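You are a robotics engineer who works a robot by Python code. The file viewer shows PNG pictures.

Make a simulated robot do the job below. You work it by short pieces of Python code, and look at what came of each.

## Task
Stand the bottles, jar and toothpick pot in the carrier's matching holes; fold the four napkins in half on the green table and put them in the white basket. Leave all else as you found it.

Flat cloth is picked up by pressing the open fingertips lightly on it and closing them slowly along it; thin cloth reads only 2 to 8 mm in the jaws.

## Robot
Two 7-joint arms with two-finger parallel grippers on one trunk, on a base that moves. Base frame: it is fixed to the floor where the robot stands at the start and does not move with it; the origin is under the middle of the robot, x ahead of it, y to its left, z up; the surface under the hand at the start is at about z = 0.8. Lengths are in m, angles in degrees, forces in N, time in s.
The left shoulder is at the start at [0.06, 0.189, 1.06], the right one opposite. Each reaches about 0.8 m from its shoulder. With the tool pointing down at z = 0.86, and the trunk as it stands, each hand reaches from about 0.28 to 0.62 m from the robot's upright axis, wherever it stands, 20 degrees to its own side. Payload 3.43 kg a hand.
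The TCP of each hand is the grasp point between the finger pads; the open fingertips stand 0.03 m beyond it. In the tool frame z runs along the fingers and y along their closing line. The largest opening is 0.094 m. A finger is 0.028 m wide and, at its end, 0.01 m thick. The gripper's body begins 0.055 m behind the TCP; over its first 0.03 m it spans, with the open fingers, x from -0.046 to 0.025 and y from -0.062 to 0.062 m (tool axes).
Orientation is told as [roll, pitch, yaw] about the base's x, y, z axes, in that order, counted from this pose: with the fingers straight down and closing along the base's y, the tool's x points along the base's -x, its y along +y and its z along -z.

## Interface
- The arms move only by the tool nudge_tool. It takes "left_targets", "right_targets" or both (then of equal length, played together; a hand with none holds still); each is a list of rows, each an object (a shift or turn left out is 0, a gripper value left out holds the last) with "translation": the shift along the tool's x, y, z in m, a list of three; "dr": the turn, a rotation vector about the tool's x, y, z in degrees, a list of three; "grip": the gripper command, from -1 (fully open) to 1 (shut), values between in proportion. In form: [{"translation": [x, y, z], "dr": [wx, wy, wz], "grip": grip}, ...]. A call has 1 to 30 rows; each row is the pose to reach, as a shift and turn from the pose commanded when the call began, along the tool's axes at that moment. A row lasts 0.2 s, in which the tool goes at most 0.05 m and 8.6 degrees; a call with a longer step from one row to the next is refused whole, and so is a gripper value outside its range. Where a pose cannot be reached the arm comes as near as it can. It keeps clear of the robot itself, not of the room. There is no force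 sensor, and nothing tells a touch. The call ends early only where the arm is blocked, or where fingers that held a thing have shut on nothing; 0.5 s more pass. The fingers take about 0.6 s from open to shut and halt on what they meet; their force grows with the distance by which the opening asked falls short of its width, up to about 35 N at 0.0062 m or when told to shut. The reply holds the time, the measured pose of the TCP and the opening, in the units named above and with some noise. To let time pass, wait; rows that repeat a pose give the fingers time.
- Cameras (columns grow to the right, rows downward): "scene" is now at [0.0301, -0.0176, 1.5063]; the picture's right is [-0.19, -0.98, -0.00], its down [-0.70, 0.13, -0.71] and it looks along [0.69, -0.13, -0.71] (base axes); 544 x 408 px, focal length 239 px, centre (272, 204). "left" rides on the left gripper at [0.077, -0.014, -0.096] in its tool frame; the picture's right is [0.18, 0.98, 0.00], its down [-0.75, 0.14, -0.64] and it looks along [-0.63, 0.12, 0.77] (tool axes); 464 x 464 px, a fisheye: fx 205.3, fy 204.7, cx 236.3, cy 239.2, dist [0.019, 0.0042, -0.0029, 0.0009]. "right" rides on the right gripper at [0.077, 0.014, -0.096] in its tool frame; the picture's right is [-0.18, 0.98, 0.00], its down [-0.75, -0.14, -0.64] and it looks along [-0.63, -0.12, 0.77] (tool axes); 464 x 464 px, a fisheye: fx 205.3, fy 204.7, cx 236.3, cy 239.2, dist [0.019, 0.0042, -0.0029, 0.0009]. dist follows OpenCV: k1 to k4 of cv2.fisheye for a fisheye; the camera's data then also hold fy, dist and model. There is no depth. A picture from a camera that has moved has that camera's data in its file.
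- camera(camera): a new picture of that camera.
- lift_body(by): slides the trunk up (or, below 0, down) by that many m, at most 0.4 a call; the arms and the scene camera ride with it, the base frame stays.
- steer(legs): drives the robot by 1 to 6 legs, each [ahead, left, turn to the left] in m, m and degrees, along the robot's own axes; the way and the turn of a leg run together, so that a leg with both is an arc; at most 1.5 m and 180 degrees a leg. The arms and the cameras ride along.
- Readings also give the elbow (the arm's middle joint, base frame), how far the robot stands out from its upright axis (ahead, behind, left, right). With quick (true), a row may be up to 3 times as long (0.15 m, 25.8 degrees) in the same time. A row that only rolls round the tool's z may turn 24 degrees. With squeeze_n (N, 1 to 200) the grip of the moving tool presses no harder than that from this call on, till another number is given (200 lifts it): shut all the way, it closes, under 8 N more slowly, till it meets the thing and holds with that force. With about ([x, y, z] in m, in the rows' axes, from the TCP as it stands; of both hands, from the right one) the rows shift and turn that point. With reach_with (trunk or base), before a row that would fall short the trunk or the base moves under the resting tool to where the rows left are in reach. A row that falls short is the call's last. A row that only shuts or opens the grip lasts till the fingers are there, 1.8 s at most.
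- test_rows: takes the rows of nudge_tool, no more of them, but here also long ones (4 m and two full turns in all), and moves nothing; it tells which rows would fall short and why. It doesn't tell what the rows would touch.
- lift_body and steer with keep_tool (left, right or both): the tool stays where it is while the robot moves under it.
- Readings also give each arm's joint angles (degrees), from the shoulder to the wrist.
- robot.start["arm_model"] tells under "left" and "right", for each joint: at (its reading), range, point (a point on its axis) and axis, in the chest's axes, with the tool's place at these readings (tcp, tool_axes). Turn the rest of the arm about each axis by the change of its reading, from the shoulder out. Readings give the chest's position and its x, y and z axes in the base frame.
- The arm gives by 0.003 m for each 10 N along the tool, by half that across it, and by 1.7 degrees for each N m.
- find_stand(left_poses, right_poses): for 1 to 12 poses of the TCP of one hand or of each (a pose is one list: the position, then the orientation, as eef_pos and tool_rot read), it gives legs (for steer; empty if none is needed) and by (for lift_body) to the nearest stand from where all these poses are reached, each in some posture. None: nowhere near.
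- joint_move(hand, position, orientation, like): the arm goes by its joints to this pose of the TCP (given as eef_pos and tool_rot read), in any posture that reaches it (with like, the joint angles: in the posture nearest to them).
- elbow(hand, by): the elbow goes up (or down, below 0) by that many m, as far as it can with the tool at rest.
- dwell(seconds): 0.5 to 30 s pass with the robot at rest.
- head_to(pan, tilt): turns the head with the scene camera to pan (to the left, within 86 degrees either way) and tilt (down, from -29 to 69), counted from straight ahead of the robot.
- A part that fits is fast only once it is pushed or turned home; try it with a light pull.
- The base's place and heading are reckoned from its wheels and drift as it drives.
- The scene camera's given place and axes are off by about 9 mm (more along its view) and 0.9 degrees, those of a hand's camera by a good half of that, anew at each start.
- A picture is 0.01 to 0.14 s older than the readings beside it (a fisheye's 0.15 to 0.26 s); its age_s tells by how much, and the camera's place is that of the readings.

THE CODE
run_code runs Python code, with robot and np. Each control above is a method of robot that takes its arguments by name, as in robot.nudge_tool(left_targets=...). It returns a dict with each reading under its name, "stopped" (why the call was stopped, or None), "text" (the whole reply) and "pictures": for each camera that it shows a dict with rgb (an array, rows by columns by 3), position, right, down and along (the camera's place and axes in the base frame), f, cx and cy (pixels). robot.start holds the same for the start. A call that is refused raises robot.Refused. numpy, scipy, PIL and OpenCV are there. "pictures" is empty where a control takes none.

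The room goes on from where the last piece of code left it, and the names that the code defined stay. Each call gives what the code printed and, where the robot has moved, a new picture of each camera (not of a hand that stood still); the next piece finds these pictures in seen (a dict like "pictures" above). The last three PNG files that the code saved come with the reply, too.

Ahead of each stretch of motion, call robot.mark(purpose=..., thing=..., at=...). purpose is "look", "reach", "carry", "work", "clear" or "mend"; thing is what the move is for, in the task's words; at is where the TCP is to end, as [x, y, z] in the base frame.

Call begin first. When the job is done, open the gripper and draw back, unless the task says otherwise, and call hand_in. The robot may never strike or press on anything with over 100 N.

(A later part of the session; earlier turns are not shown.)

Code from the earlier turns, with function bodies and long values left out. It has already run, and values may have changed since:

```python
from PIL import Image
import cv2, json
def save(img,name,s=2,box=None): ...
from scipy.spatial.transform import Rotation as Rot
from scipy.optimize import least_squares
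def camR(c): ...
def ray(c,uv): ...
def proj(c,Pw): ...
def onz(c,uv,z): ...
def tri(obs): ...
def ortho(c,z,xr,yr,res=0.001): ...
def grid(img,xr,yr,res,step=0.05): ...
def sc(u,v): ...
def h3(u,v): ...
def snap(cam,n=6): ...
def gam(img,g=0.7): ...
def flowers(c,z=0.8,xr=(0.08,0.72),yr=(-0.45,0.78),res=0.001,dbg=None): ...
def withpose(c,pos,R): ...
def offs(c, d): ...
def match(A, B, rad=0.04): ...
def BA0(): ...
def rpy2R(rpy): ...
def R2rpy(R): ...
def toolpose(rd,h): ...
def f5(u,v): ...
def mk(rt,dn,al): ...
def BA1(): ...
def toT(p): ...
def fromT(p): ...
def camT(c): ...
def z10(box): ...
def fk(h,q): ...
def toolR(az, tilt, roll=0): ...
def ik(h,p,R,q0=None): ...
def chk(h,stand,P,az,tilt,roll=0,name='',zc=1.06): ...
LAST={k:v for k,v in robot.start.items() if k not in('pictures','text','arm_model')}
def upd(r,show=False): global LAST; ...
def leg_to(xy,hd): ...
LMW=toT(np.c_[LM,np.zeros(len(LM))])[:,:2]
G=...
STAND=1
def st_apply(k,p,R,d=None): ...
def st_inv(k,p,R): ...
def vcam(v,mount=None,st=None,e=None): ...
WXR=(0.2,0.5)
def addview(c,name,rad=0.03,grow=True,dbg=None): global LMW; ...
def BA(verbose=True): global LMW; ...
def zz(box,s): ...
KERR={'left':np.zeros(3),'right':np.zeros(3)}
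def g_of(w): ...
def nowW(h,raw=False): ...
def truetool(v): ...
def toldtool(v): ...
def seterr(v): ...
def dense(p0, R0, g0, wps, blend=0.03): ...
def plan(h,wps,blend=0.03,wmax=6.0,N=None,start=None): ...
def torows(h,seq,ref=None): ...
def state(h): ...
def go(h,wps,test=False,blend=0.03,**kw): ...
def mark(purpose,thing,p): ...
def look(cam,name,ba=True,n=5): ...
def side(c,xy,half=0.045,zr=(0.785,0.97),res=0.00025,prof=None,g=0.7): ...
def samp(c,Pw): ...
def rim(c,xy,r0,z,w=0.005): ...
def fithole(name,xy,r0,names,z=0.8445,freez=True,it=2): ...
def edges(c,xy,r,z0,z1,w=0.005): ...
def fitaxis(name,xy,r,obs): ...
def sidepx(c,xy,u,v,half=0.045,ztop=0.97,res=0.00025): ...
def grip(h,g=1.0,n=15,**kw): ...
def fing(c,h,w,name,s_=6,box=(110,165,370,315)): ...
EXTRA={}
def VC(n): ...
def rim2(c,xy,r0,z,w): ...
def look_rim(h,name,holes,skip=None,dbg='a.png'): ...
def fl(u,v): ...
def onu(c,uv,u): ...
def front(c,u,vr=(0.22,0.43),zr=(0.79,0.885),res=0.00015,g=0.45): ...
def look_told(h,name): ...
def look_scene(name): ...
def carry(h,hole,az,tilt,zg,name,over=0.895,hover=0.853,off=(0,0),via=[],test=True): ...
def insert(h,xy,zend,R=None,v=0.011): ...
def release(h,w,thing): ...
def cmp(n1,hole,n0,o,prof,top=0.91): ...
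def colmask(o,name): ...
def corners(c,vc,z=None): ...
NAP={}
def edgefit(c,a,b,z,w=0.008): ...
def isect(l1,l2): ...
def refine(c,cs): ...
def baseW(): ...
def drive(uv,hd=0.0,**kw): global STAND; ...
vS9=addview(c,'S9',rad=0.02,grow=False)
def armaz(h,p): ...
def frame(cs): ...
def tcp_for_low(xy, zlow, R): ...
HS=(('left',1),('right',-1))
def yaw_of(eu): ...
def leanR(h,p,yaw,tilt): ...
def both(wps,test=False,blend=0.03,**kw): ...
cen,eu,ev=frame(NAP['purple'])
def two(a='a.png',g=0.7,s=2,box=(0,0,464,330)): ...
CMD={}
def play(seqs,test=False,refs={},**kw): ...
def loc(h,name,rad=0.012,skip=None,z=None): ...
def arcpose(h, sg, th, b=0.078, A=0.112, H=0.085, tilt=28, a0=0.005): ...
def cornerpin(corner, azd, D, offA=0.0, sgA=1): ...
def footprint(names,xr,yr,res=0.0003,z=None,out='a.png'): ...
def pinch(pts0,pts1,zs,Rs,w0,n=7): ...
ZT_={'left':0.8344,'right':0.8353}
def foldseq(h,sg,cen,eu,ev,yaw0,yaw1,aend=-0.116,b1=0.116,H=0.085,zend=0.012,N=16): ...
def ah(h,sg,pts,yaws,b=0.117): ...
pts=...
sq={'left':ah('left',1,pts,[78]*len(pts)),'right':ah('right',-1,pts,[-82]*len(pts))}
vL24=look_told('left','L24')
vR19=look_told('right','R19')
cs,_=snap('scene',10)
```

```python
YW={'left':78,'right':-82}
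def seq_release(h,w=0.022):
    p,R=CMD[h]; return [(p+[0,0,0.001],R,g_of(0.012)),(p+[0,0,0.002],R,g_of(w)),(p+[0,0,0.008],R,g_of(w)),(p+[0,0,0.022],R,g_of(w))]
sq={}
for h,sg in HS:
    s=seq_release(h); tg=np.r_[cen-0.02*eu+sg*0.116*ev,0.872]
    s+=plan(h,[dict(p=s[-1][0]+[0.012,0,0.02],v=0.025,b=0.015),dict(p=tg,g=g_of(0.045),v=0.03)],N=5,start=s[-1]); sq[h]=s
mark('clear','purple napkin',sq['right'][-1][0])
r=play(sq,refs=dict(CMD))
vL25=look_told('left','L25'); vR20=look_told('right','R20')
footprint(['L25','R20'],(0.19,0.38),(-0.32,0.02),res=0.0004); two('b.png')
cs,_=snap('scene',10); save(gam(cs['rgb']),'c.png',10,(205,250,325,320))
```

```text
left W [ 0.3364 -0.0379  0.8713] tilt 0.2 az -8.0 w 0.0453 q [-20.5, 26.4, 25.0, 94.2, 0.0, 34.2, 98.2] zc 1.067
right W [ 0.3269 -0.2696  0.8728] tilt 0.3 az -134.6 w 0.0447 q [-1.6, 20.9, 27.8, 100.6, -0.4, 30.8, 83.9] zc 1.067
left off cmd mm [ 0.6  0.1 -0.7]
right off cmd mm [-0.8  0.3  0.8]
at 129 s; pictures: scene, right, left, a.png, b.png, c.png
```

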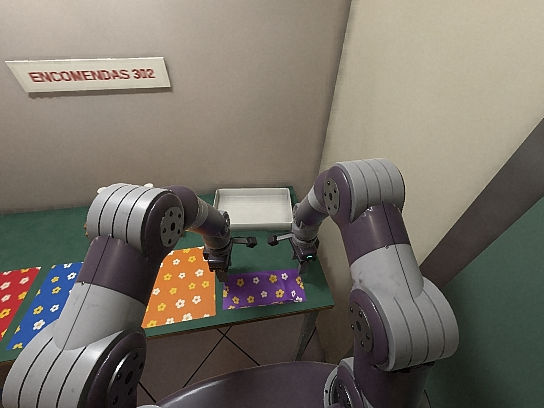

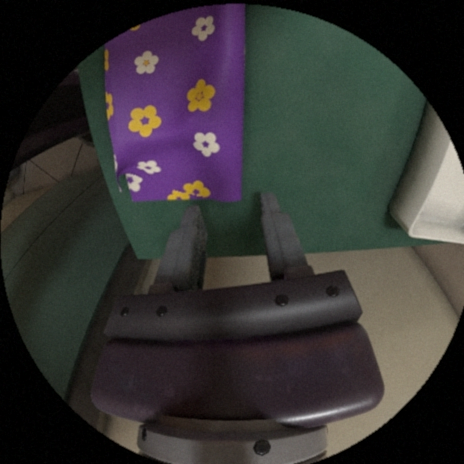

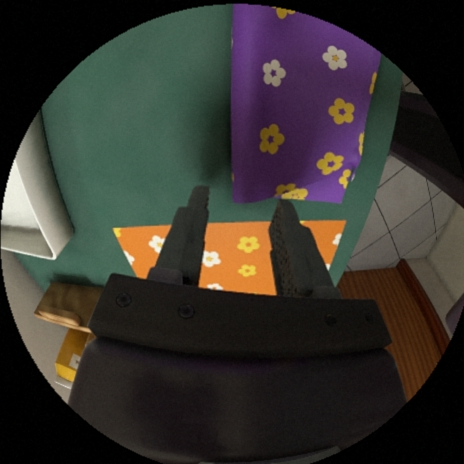

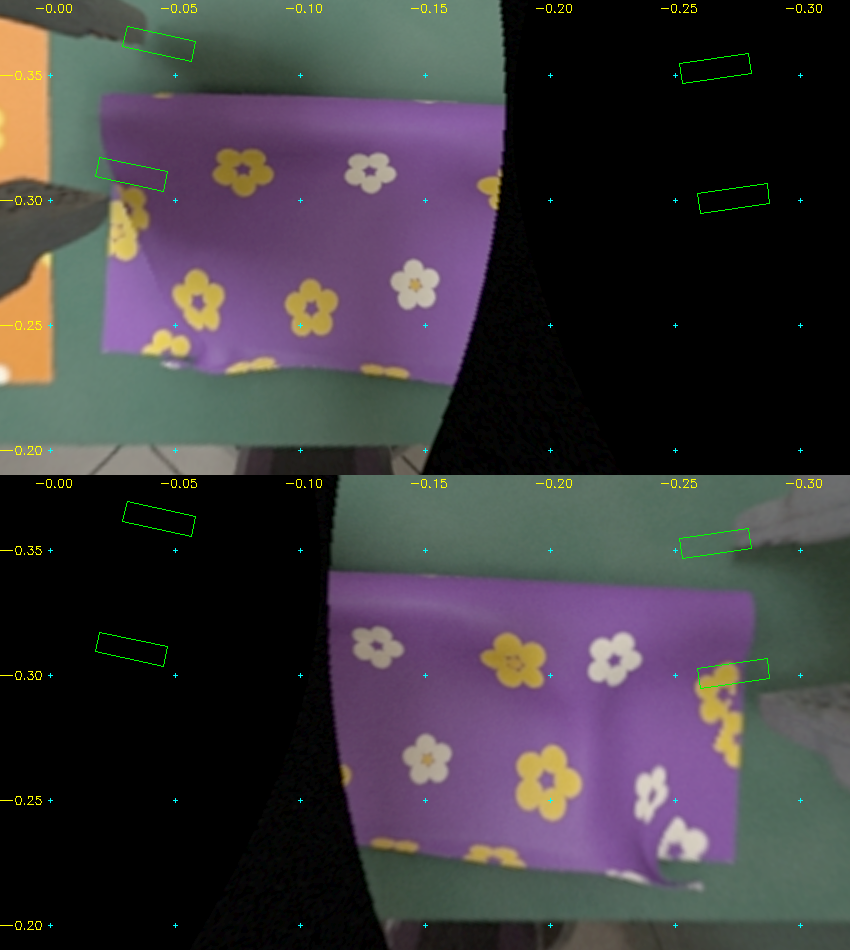

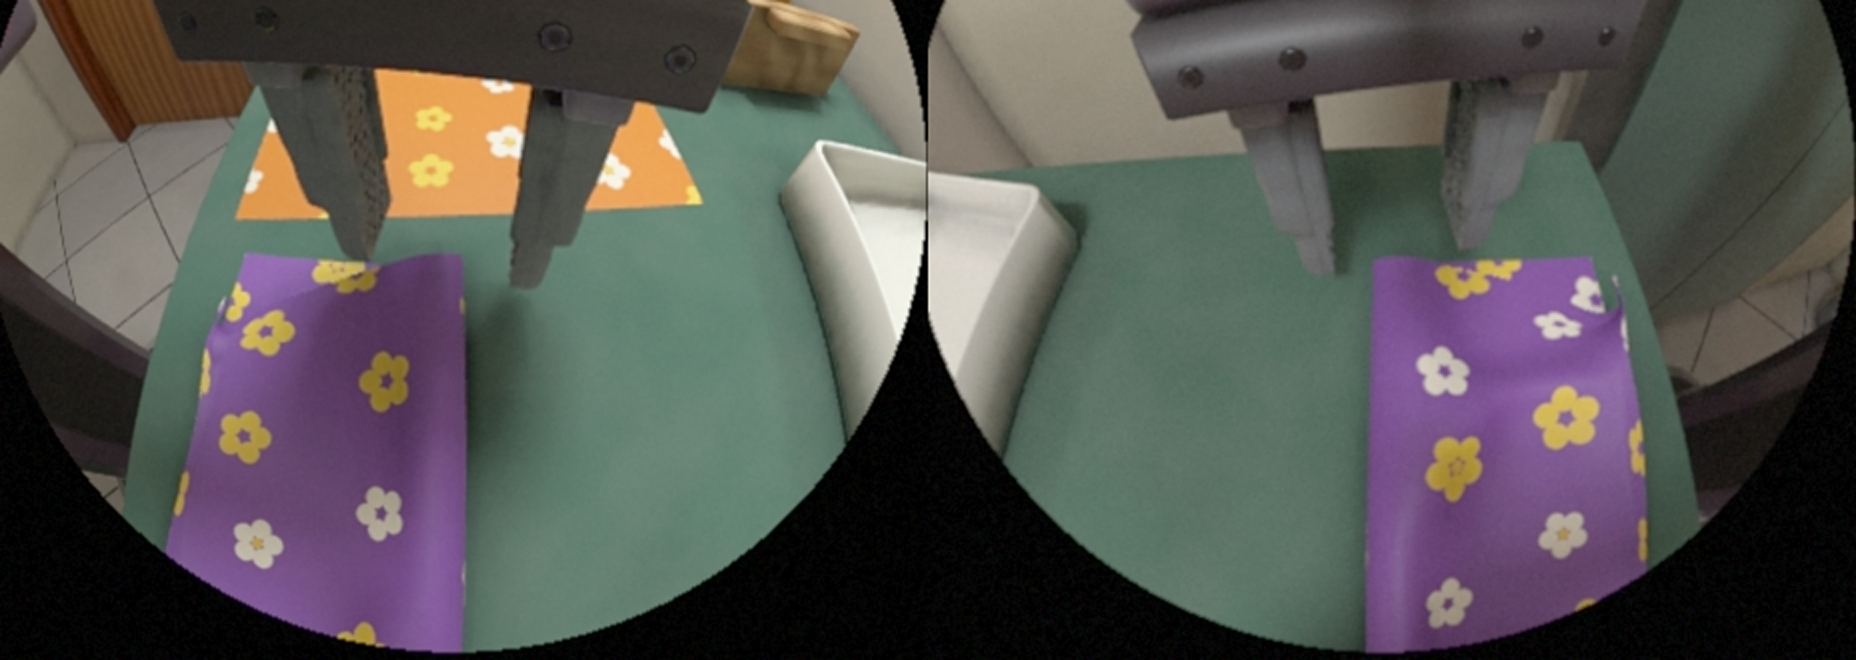

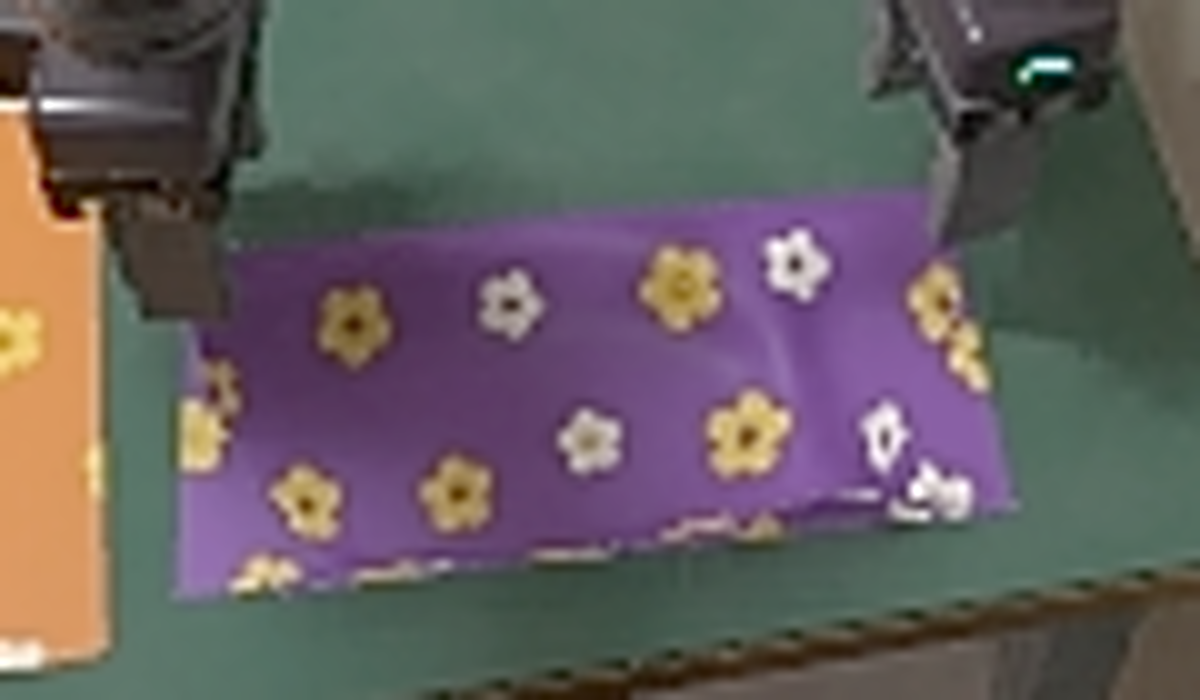

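```python
PIN={'left':np.array([0.3315,-0.037]),'right':np.array([0.323,-0.2665])}; RP={'left':toolR(88,0),'right':toolR(-92,0)}; WO={'left':0.036,'right':0.036}
mark('reach','folded purple napkin',np.r_[PIN['right'],0.836])
sq={h:plan(h,[dict(p=np.r_[PIN[h],0.850],R=RP[h],g=g_of(WO[h]),v=0.012)],N=3)+[(np.r_[PIN[h],z],RP[h],g_of(WO[h])) for z in (0.841,0.8365,ZT_[h])] for h,sg in HS}
r=play(sq)
zs={h:min(nowW(h)[0][2]-0.0015,ZT_[h]+0.001) for h,sg in HS}; print(zs)
two('b.png',s=3,box=(90,80,390,300))
r=pinch(PIN,PIN,zs,RP,WO,n=6)
two('a.png',s=3,box=(90,80,390,300))
```

```text
left W [ 0.3314 -0.0368  0.8346] tilt 0.1 az 116.0 w 0.0354 q [-20.6, 30.1, 27.4, 93.4, -0.2, 29.1, 108.9] zc 1.067
right W [ 0.3239 -0.2668  0.8355] tilt 0.2 az -126.8 w 0.0375 q [-2.0, 25.1, 30.5, 99.4, -0.3, 25.2, 94.2] zc 1.067
left off cmd mm [-0.1  0.2  0.2]
right off cmd mm [ 0.9 -0.3  0.2]
{'left': np.float64(0.8331407909983265), 'right': np.float64(0.8339705312251992)}
left W [ 0.3317 -0.0374  0.8341] tilt 0.2 az 174.8 w 0.0018 q [-20.6, 30.3, 27.4, 93.2, 0.2, 29.3, 108.5] zc 1.067
right W [ 0.3236 -0.2666  0.8352] tilt 0.1 az 87.2 w 0.0018 q [-1.9, 25.0, 30.6, 99.4, 0.3, 25.0, 94.0] zc 1.067
left off cmd mm [ 0.2 -0.4  1. ]
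right off cmd mm [ 0.6 -0.1  1.2]
at 142 s; pictures: scene, right, left, b.png, a.png
```

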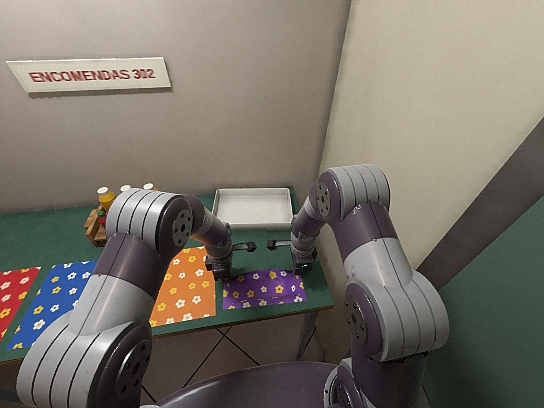

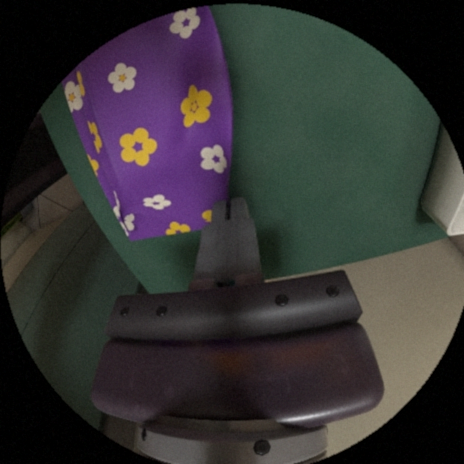

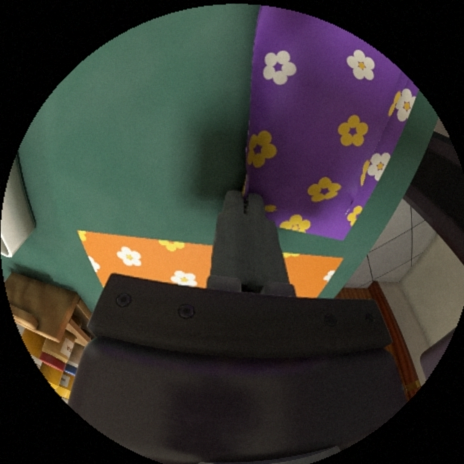

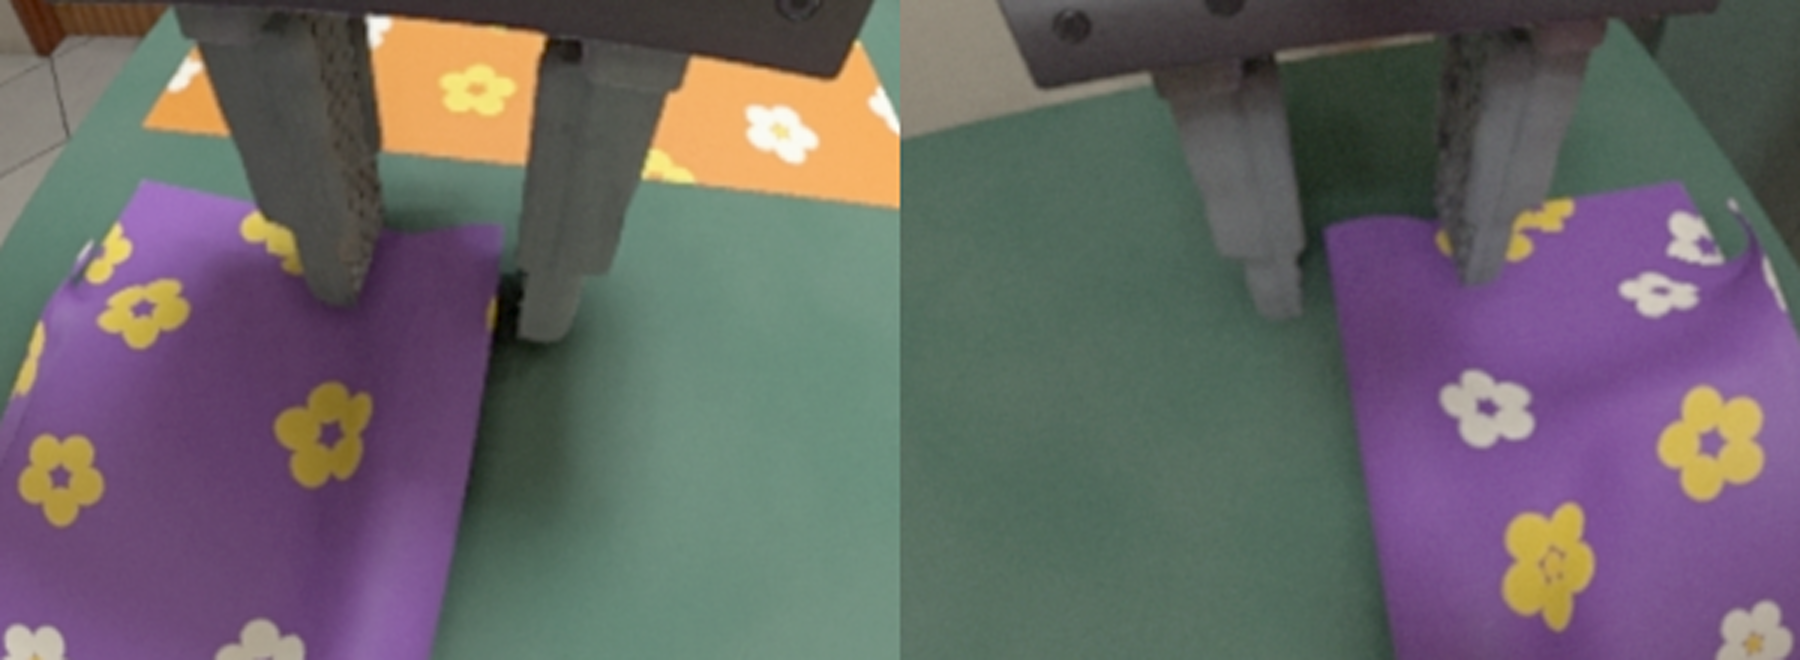

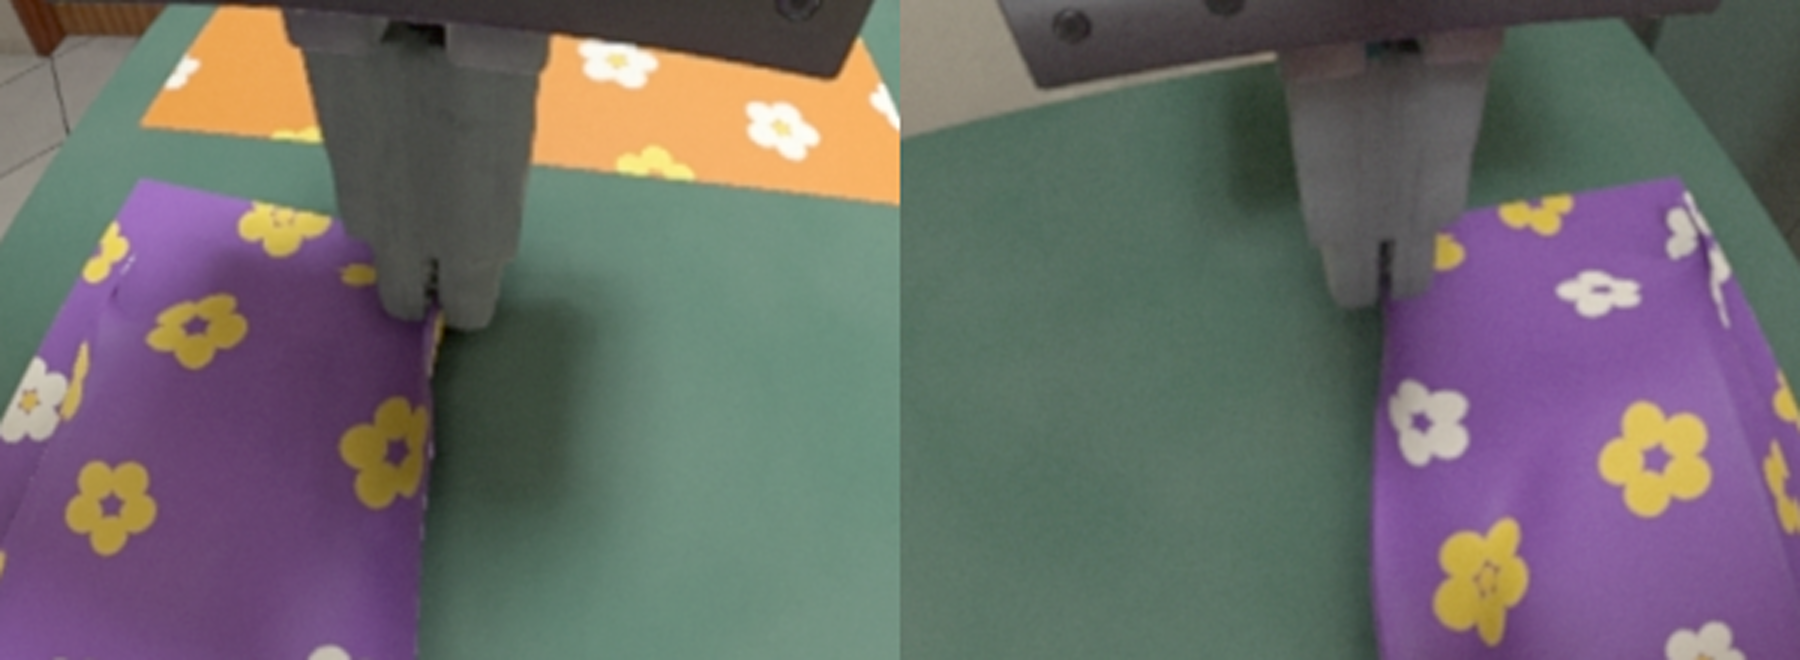

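```python
def snap1(cam):
    return snap(cam,1)[0]
BC=np.array([0.619,-0.150]); BA_=np.radians(-7.7); beu=np.array([np.cos(BA_),np.sin(BA_)]); bev=np.array([-beu[1],beu[0]])
def liftseq(du=0.09,dz=0.185,yawto=None):
    pl,pr=CMD['left'][0],CMD['right'][0]; mid=(pl+pr)/2; half=(pl-pr)/2; half[2]=0; sq={h:[] for h,_ in HS}
    y0=np.degrees(np.arctan2(-half[0],half[1])); dy=0 if yawto is None else yawto-y0
    for t in (0.03,0.1,0.22,0.38,0.55,0.71,0.85,0.95,1.0):
        Rz=Rot.from_euler('z',dy*t,degrees=True).as_matrix(); m=mid+[du*t**1.6,0,dz*t]
        for h,sg in HS: sq[h].append((m+sg*Rz@half,Rz@CMD[h][1],1.0))
    return sq
sq=liftseq(yawto=-5)
mark('carry','folded purple napkin',np.r_[BC+0.04*beu-0.115*bev,0.842])
r=play(sq,refs=dict(CMD))
assert min(LAST['left_width'],LAST['right_width'])>0.0005
r=drive((-0.012,-0.09))
state('left'); state('right')
cs=snap1('scene'); save(gam(cs['rgb']),'a.png',7,(180,170,340,300))
```

```text
left W [ 0.3944 -0.0374  0.9741] tilt 0.2 az -133.9 w 0.0018 q [-17.8, 28.7, 13.5, 81.3, 0.3, 56.6, 103.4] zc 1.0671
right W [ 0.3885 -0.2663  0.9915] tilt 0.1 az 83.6 w 0.0018 q [-1.7, 22.2, 15.0, 86.7, 0.1, 56.1, 96.1] zc 1.0671
left off cmd mm [-32.9  -0.1 -44.4]
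right off cmd mm [-18.8  -0.1 -27.1]
leg [0.088 0.    0.   ] base (array([-0.0113, -0.0856]), np.float64(0.19084721319896994)) [0.55, 0.26, 0.27, 0.26]
left W [ 0.4836 -0.0377  0.973 ] tilt 0.3 az -147.8 w 0.0018 q [-17.8, 28.9, 13.5, 81.3, 0.3, 56.3, 103.4] zc 1.069
right W [ 0.4783 -0.2664  0.9902] tilt 0.2 az 158.3 w 0.0018 q [-1.7, 22.4, 15.1, 86.6, 0.1, 55.8, 96.0] zc 1.069
at 146 s; pictures: scene, right, left, a.png
```

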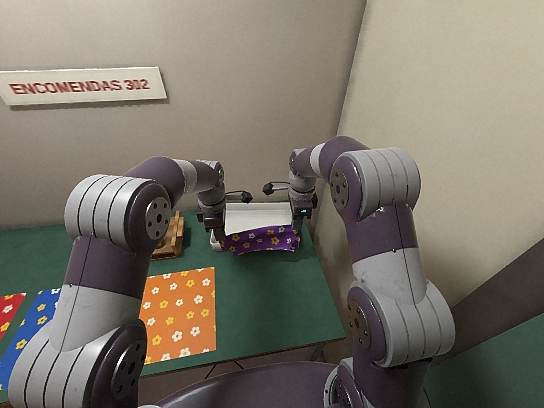

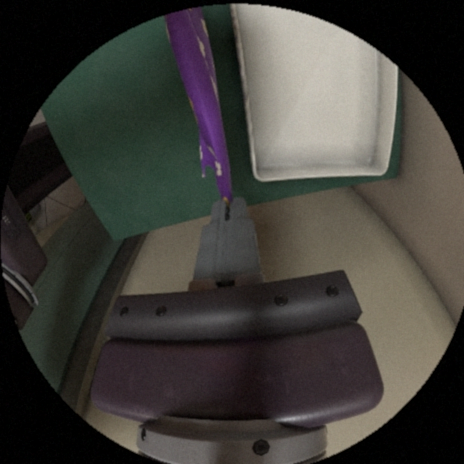

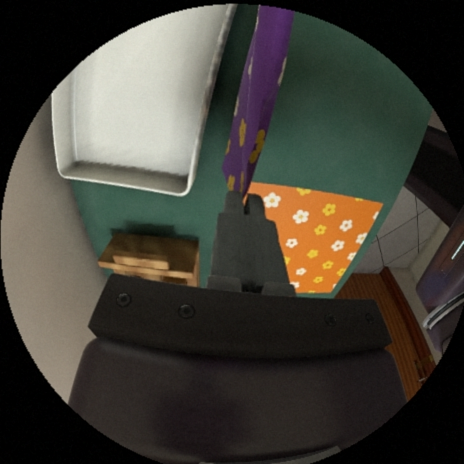

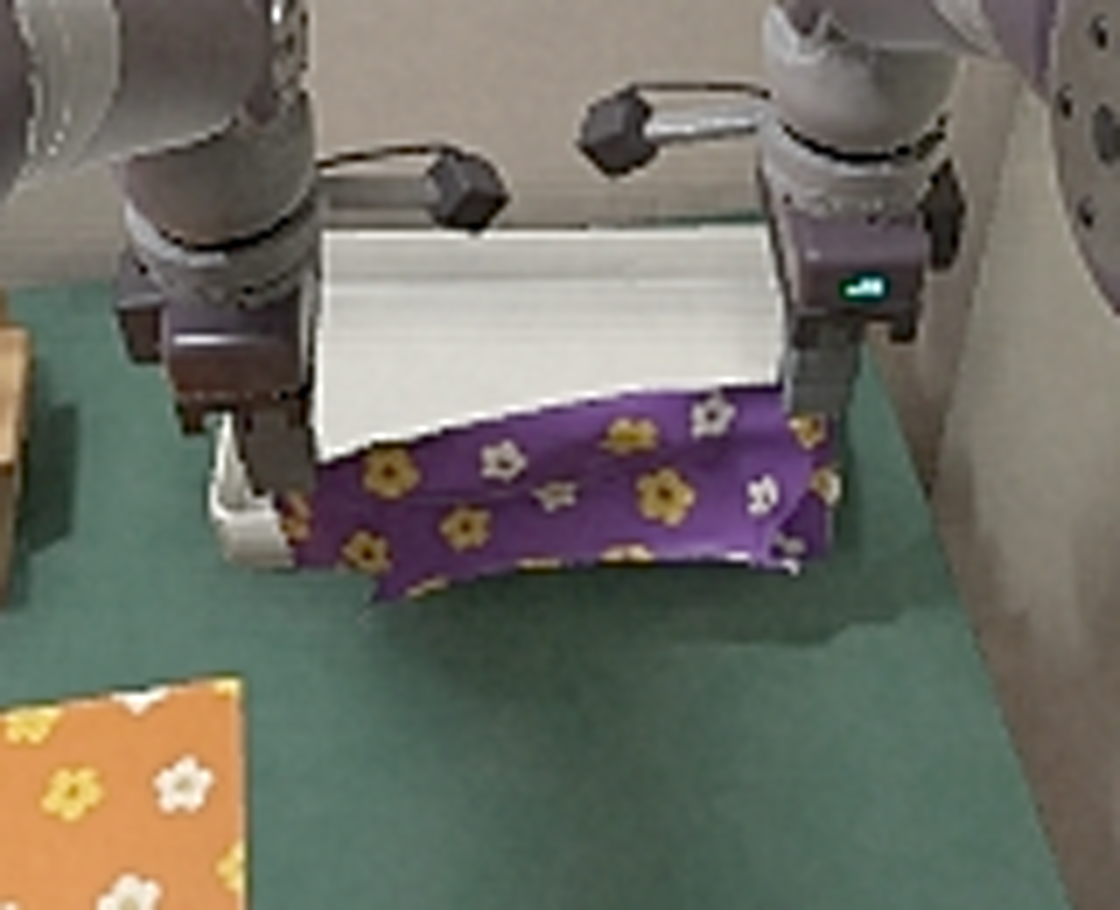

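```python
print(robot.test_rows(left_targets=[dict(translation=[0,0,0])],right_targets=[dict(translation=[0,0,0])])['text'])
def bpose(sg,a,ztip,tilt,half,db=0.0):
    R=Rot.from_rotvec(np.radians(tilt)*np.r_[-bev,0]).as_matrix()@toolR(-7.7+sg*90,0)
    return np.r_[BC+a*beu+(sg*half+db)*bev,ztip]-R[:,2]*0.03,R
def layplan(zf,half,aend=0.054,db=0.0,L=0.122):
    a0=aend-0.116
    pts=[(-0.112,0.984,12,0.025,0.02),(a0-0.004,0.982,18,0.025,0.018),(a0,zf+L+0.002,21,0.022,0.012),(aend-0.022,zf+0.024,27,0.024,0.012),(aend,zf+0.014,28,0.012,0)]
    return {h:[dict(zip(('p','R'),bpose(sg,a,z,t,half,db)),v=v,b=b) for a,z,t,v,b in pts] for h,sg in HS}
half=np.linalg.norm((nowW('left')[0]-nowW('right')[0])[:2])/2; print(half)
wps=layplan(0.805,half); both(wps,test=True)
```

```text
every row is in reach
0.11437898607599213
15 every row is in reach
at 150 s; pictures: scene
```

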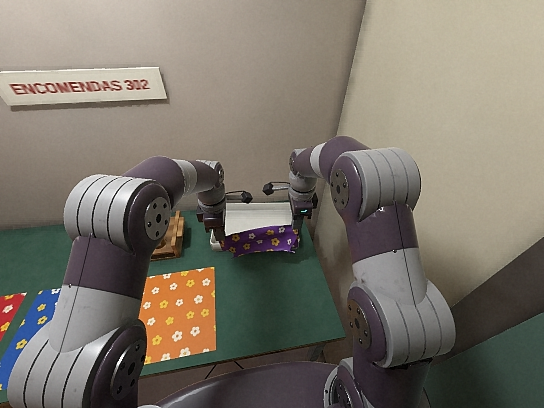

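```python
def reloc(vmin,vmax=0.85,pic=None):
    c=pic if pic is not None else snap1('scene'); c=dict(c); c['cam']='scene'
    v=dict(c=camT(c),cam='scene',stand=STAND,obs=[],e=vS9['e'].copy(),name='S')
    f=flowers(vcam(v),G['z'],WXR,(vmin,vmax))
    if len(f)<6: print('too few flowers',len(f)); EXTRA['S']=vcam(v); return v
    A=np.array([p[:2] for p,_ in f]); idx,Q=match(A,LMW,0.018); ok=idx>=0
    L=np.c_[LMW[idx[ok]],np.full(ok.sum(),G['z'])]; uv=np.array([u for _,u in f])[ok]; s0=G['stand'][STAND].copy(); e0=v['e'].copy()
    s=least_squares(lambda x:np.r_[((proj(vcam(v,st=x[:3],e=x[3:]),L)-uv)/0.15).ravel(),(x[:3]-s0)/[0.01,0.01,0.01],(x[3:6]-e0[:3])/0.0007,(x[6:]-e0[3:])/0.001],np.r_[s0,e0],loss='soft_l1',x_scale=1e-3)
    G['stand'][STAND]=s.x[:3]; v['e']=s.x[3:]; EXTRA['S']=vcam(v); print('reloc',ok.sum(),'of',len(f),'shift',((s.x[:3]-s0)*[1e3,1e3,57.3]).round(2),'base',baseW()); return v
def told_from(h,pic,name):
    c=dict(pic); c['cam']=h; v=dict(c=camT(c),cam=h,stand=STAND,obs=[],e=np.zeros(6),name=name); cc=vcam(v); EXTRA[name]=withpose(cc,cc['position']+KERR[h],camR(cc)); return v
reloc(-0.01)
told_from('left',snap1('left'),'L'); told_from('right',snap1('right'),'R')
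def basketview(names,z=0.846,out='a.png',res=0.0005,xr=(0.46,0.77),yr=(-0.35,0.06)):
    ims=[]
    for n in names:
        im=grid(gam(ortho(VC(n),z,xr,yr,res),0.8),xr,yr,res,0.05); q=np.array([BC+a*0.1*beu+b*0.15*bev for a,b in ((1,1),(1,-1),(-1,-1),(-1,1))])
        cv2.polylines(im,[np.c_[(yr[1]-q[:,1])/res,(xr[1]-q[:,0])/res].round().astype(np.int32)],True,(255,0,0),1); ims.append(im)
    Image.fromarray(np.hstack(ims)).save(out)
basketview(['L','R'])
```

```text
reloc 18 of 18 shift [ 0.73  0.25 -0.01] base (array([-0.0105, -0.0854]), np.float64(0.18476407505554415))
at 150 s; pictures: a.png
```

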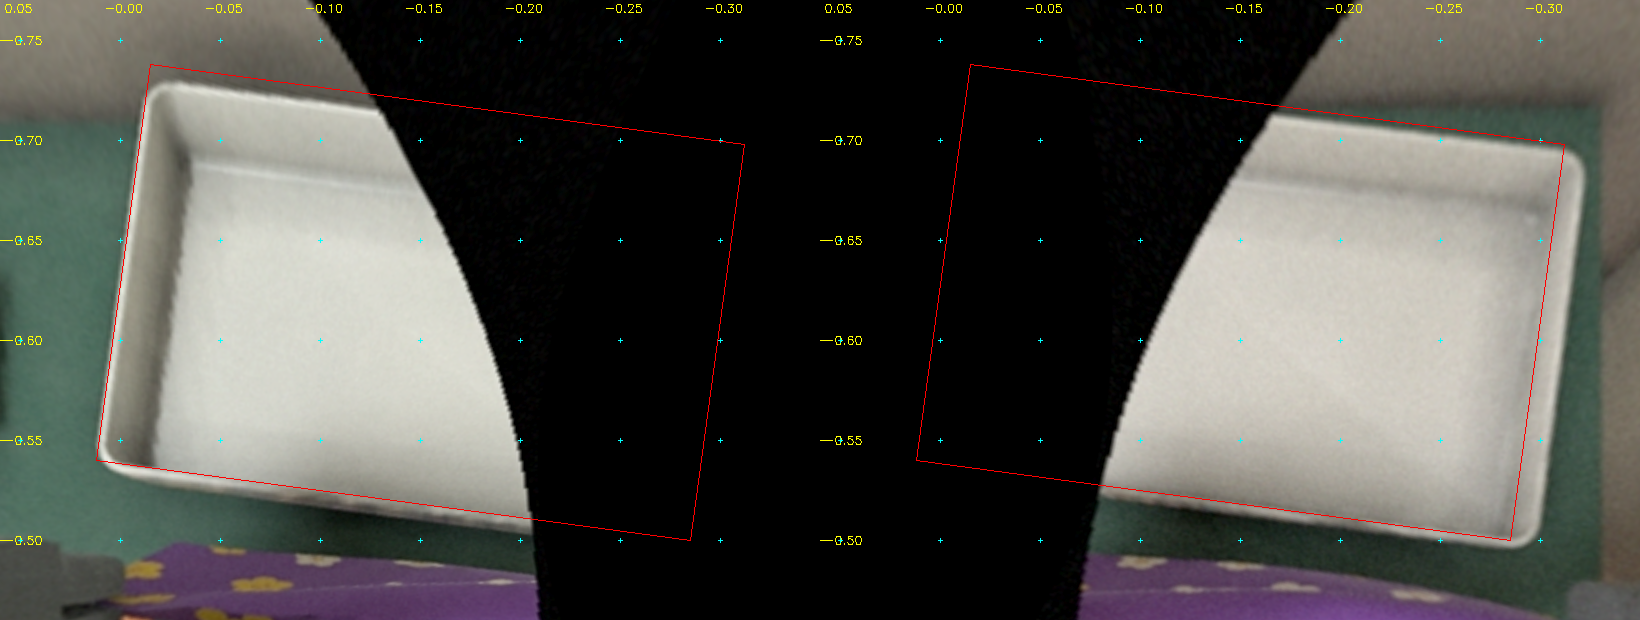

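```python
BC=np.array([0.615,-0.155])
wps=layplan(0.805,half)
mark('carry','folded purple napkin',wps['right'][-1]['p'])
r=both(wps)
def two(a='a.png',g=0.7,s=2,box=(0,0,464,330),pics=None):
    ims=[gam((pics[h] if pics else snap1(h))['rgb'],g)[box[1]:box[3],box[0]:box[2]][::-1,::-1] for h in ('left','right')]; save(np.hstack(ims),a,s)
two(g=0.8)
```

```text
left W [ 0.6686 -0.0474  0.8467] tilt 28.0 az -7.7 w 0.0018 q [-14.7, 60.2, 12.6, 53.4, -7.2, 26.0, 102.6] zc 1.069
right W [ 0.6377 -0.2738  0.8466] tilt 28.2 az -7.7 w 0.0018 q [-2.1, 47.8, 21.6, 66.5, -16.0, 16.8, 114.0] zc 1.069
left off cmd mm [-1.3 -0.4  1.3]
right off cmd mm [-1.5 -0.1  1.1]
at 153 s; pictures: scene, right, left, a.png
```

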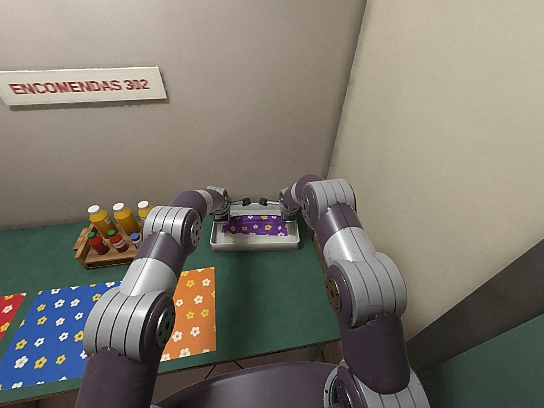

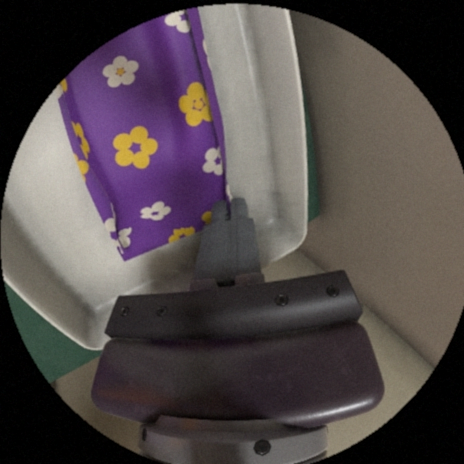

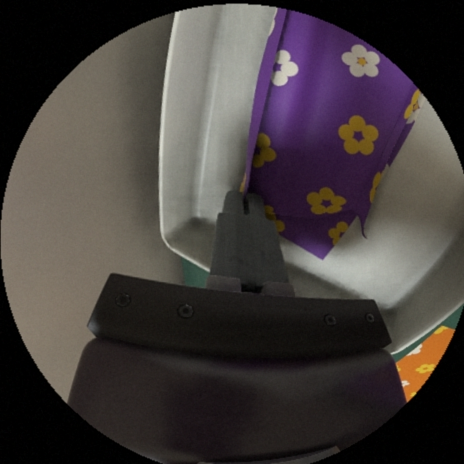

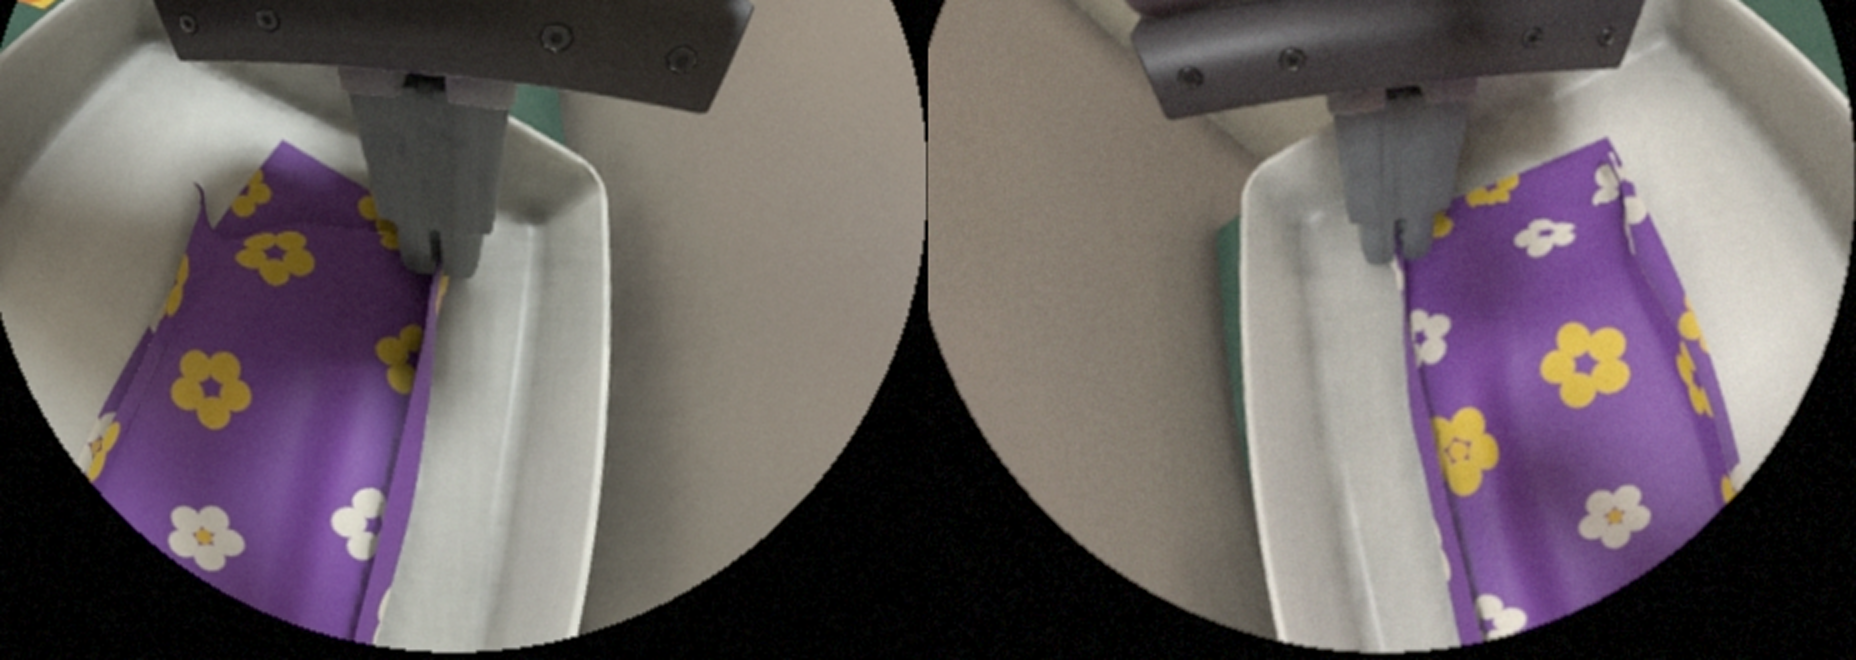

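```python
def leave(zf,half,aend=0.054,final=None,db=0.0):
    sq={}; b,_=baseW()
    for h,sg in HS:
        s=[(*bpose(sg,aend+da,zf+0.014+dz,28,half,db),g_of(w)) for da,dz,w in ((0.001,0.001,0.016),(0.004,0.002,0.016),(0.011,0.007,0.016),(0.016,0.018,0.016),(0.012,0.04,0.016))]
        tg=np.r_[b[0]+0.50,b[1]+sg*0.122,0.93] if final is None else final[h]
        s+=plan(h,[dict(p=s[-1][0]+[-0.05,0,0.065],R=bpose(sg,0,0,20,half)[1],v=0.035,b=0.035),dict(p=tg,R=toolR(sg*45,0),g=g_of(0.044),v=0.04)],N=11,start=s[-1]); sq[h]=s
    return sq
sq=leave(0.805,half); play(sq,test=True,refs=dict(CMD))
mark('clear','purple napkin',sq['right'][-1][0])
r=play(sq,refs=dict(CMD))
reloc(-0.01); told_from('left',snap1('left'),'L'); told_from('right',snap1('right'),'R')
basketview(['L','R'],z=0.81,out='a.png'); save(gam(VC('S')['rgb']),'b.png',8,(195,185,325,275))
```

```text
16 every row is in reach
left W [0.4878 0.0376 0.9311] tilt 0.2 az -126.3 w 0.0429 q [-8.4, 28.7, 18.2, 84.8, 0.2, 48.3, 53.3] zc 1.0689
right W [ 0.4876 -0.2071  0.931 ] tilt 0.3 az -56.8 w 0.0426 q [-9.4, 28.9, 18.6, 83.9, -0.3, 48.5, 54.7] zc 1.0689
left off cmd mm [-1.7  1.   1.1]
right off cmd mm [-1.8  0.3  1. ]
reloc 17 of 17 shift [-0.12  0.15 -0.01] base (array([-0.0107, -0.0852]), np.float64(0.170841865421654))
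at 157 s; pictures: scene, right, left, a.png, b.png
```

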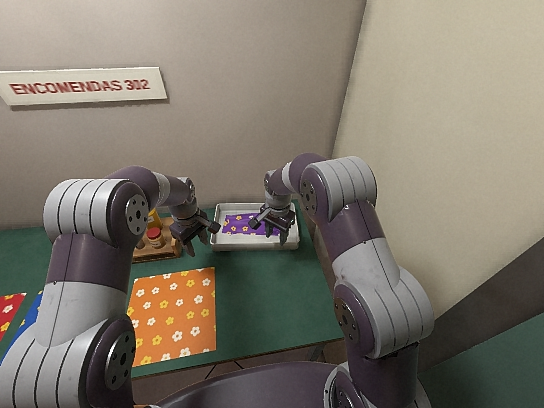

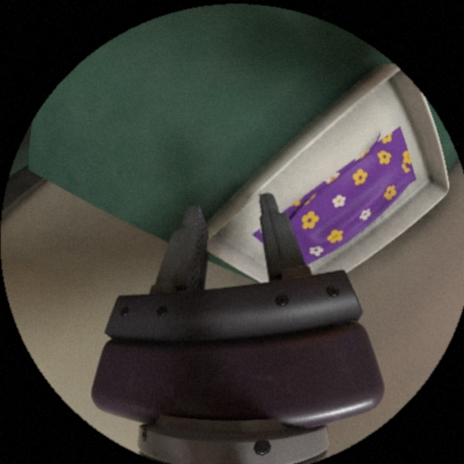

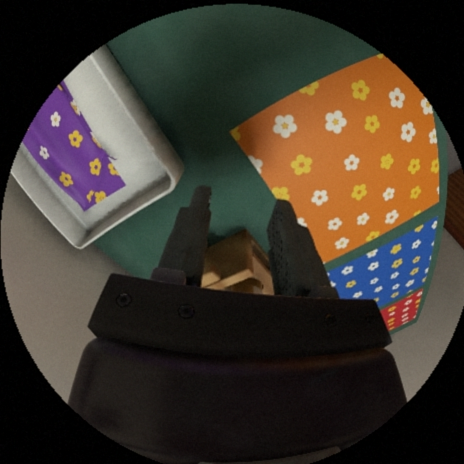

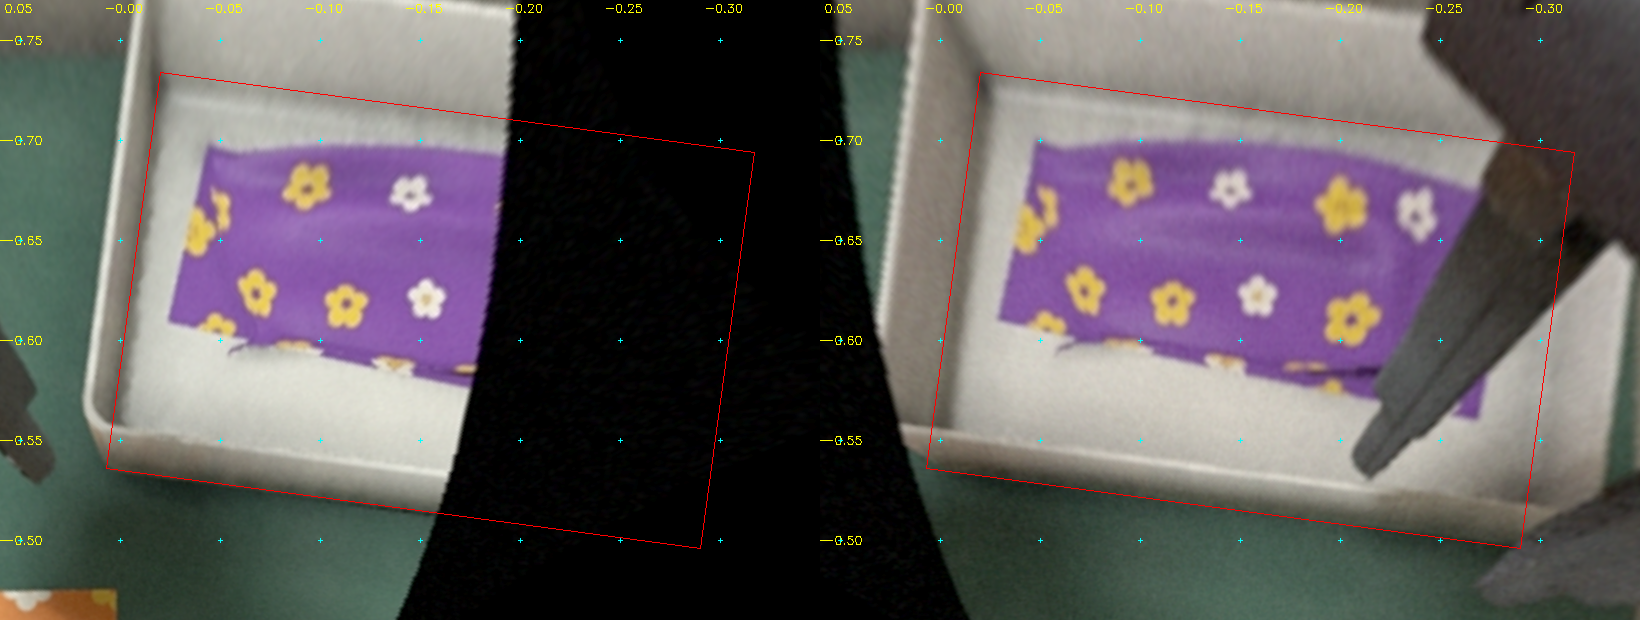

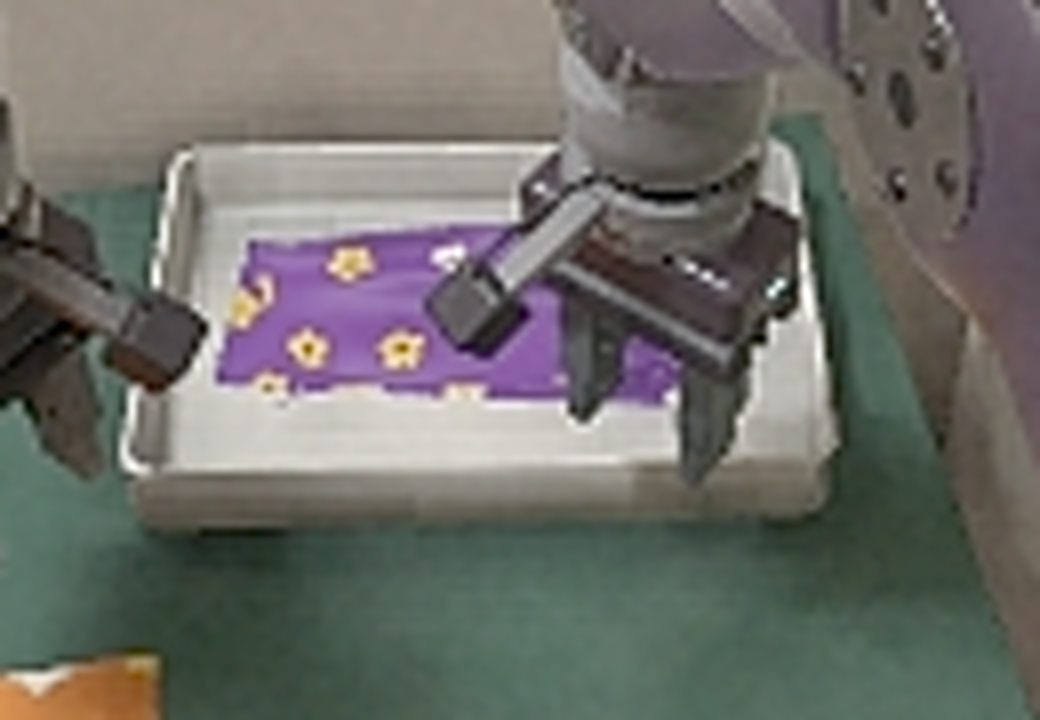

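```python
def pinplan(cs,yawL,yawR,D=0.012,cl=0.0028):
    cen,eu,ev=frame(cs); y0=yaw_of(eu); out={}
    for h,sg,k,yw in (('left',1,'FL',yawL),('right',-1,'FR',yawR)):
        t=np.radians(yw); o=np.cos(t)*eu+sg*np.sin(t)*ev; A=np.sin(t)*eu-sg*np.cos(t)*ev
        dA=D/np.tan(t)+cl/np.sin(t); dB=D*np.tan(t)+cl/np.cos(t); base=cs[k]-(D-0.014)*o
        out[h]=dict(p0=base+A*(dA-dB)/2,p1=base+A*0.001,w=dA+dB,yaw=y0+sg*yw)
    return out
def approach(nm,yawL,yawR,z=0.848):
    global cen,eu,ev,PP_
    cen,eu,ev=frame(NAP[nm]); PP_=pinplan(NAP[nm],yawL,yawR); print(PP_)
    wps={h:[dict(p=np.r_[PP_[h]['p0'],z],R=toolR(PP_[h]['yaw'],0),g=g_of(PP_[h]['w']),v=0.028)] for h,sg in HS}
    both({h:wps[h]+[dict(p=np.r_[PP_[h]['p0'],0.832])] for h,sg in HS},test=True)
    return both(wps)
NAP['orange']['FR'][1]=0.002; NAP['orange']['NR'][1]=-0.0022
mark('reach','orange napkin',np.r_[NAP['orange']['FR'],0.835])
r=drive((-0.10,0.125)); reloc(-0.01)
r=approach('orange',27,45)
def loc2(h,name,vr):
    c=snap(h,2)[0]; v=dict(c=camT(c),cam=h,stand=STAND,obs=[],e=np.zeros(6),name=name)
    f=flowers(vcam(v),G['z'],WXR,vr); A=np.array([p[:2] for p,_ in f]); idx,Q=match(A,LMW,0.009); ok=idx>=0
    L=np.c_[LMW[idx[ok]],np.full(ok.sum(),G['z'])]; uv=np.array([u for _,u in f])[ok]
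    s=least_squares(lambda e:np.r_[((proj(vcam(v,e=e),L)-uv)/0.15).ravel(),e[:3]/0.003,e[3:]/0.003],v['e'],loss='soft_l1',x_scale=1e-3); v['e']=s.x; EXTRA[name]=vcam(v)
    d=truetool(v)[0]-toldtool(v)[0]; KERR[h][:2]=d[:2]; print(name,ok.sum(),'of',len(f),'err mm',(d*1e3).round(1)); return v
loc2('left','L',(-0.01,0.85)); loc2('right','R',(-0.01,0.85))
footprint(['L','R'],(0.40,0.53),(-0.05,0.31))
```

```text
leg [-0.089  0.211  0.   ] base (array([-0.1012,  0.1203]), np.float64(0.3708418654216543)) [0.55, 0.23, 0.26, 0.26]
reloc 36 of 36 shift [-0.41 -0.83 -0.03] base (array([-0.1016,  0.1195]), np.float64(0.3383646200905911))
{'left': {'p0': array([0.4804, 0.2451]), 'p1': array([0.4761, 0.2533]), 'w': np.float64(0.03897567486620991), 'yaw': np.float64(28.065044309031467)}, 'right': {'p0': array([0.4804, 0.0006]), 'p1': array([0.4811, 0.0013]), 'w': np.float64(0.03191959594928934), 'yaw': np.float64(-43.934955690968536)}}
6 every row is in reach
left W [0.4803 0.2444 0.8476] tilt 0.3 az 172.1 w 0.0399 q [-7.4, 53.9, 12.8, 61.1, 0.0, 52.3, 35.1] zc 1.0691
right W [ 0.4804 -0.0003  0.8473] tilt 0.0 az 41.3 w 0.0315 q [-7.6, 54.0, 13.1, 60.6, 0.1, 52.2, 51.8] zc 1.0691
left off cmd mm [-0.1 -0.8 -0.4]
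right off cmd mm [-0.  -0.9 -0.7]
L 20 of 20 err mm [-1.4  1.8 -1.5]
R 4 of 4 err mm [-1.6 -0.9 -0.8]
at 160 s; pictures: scene, right, left, a.png
```

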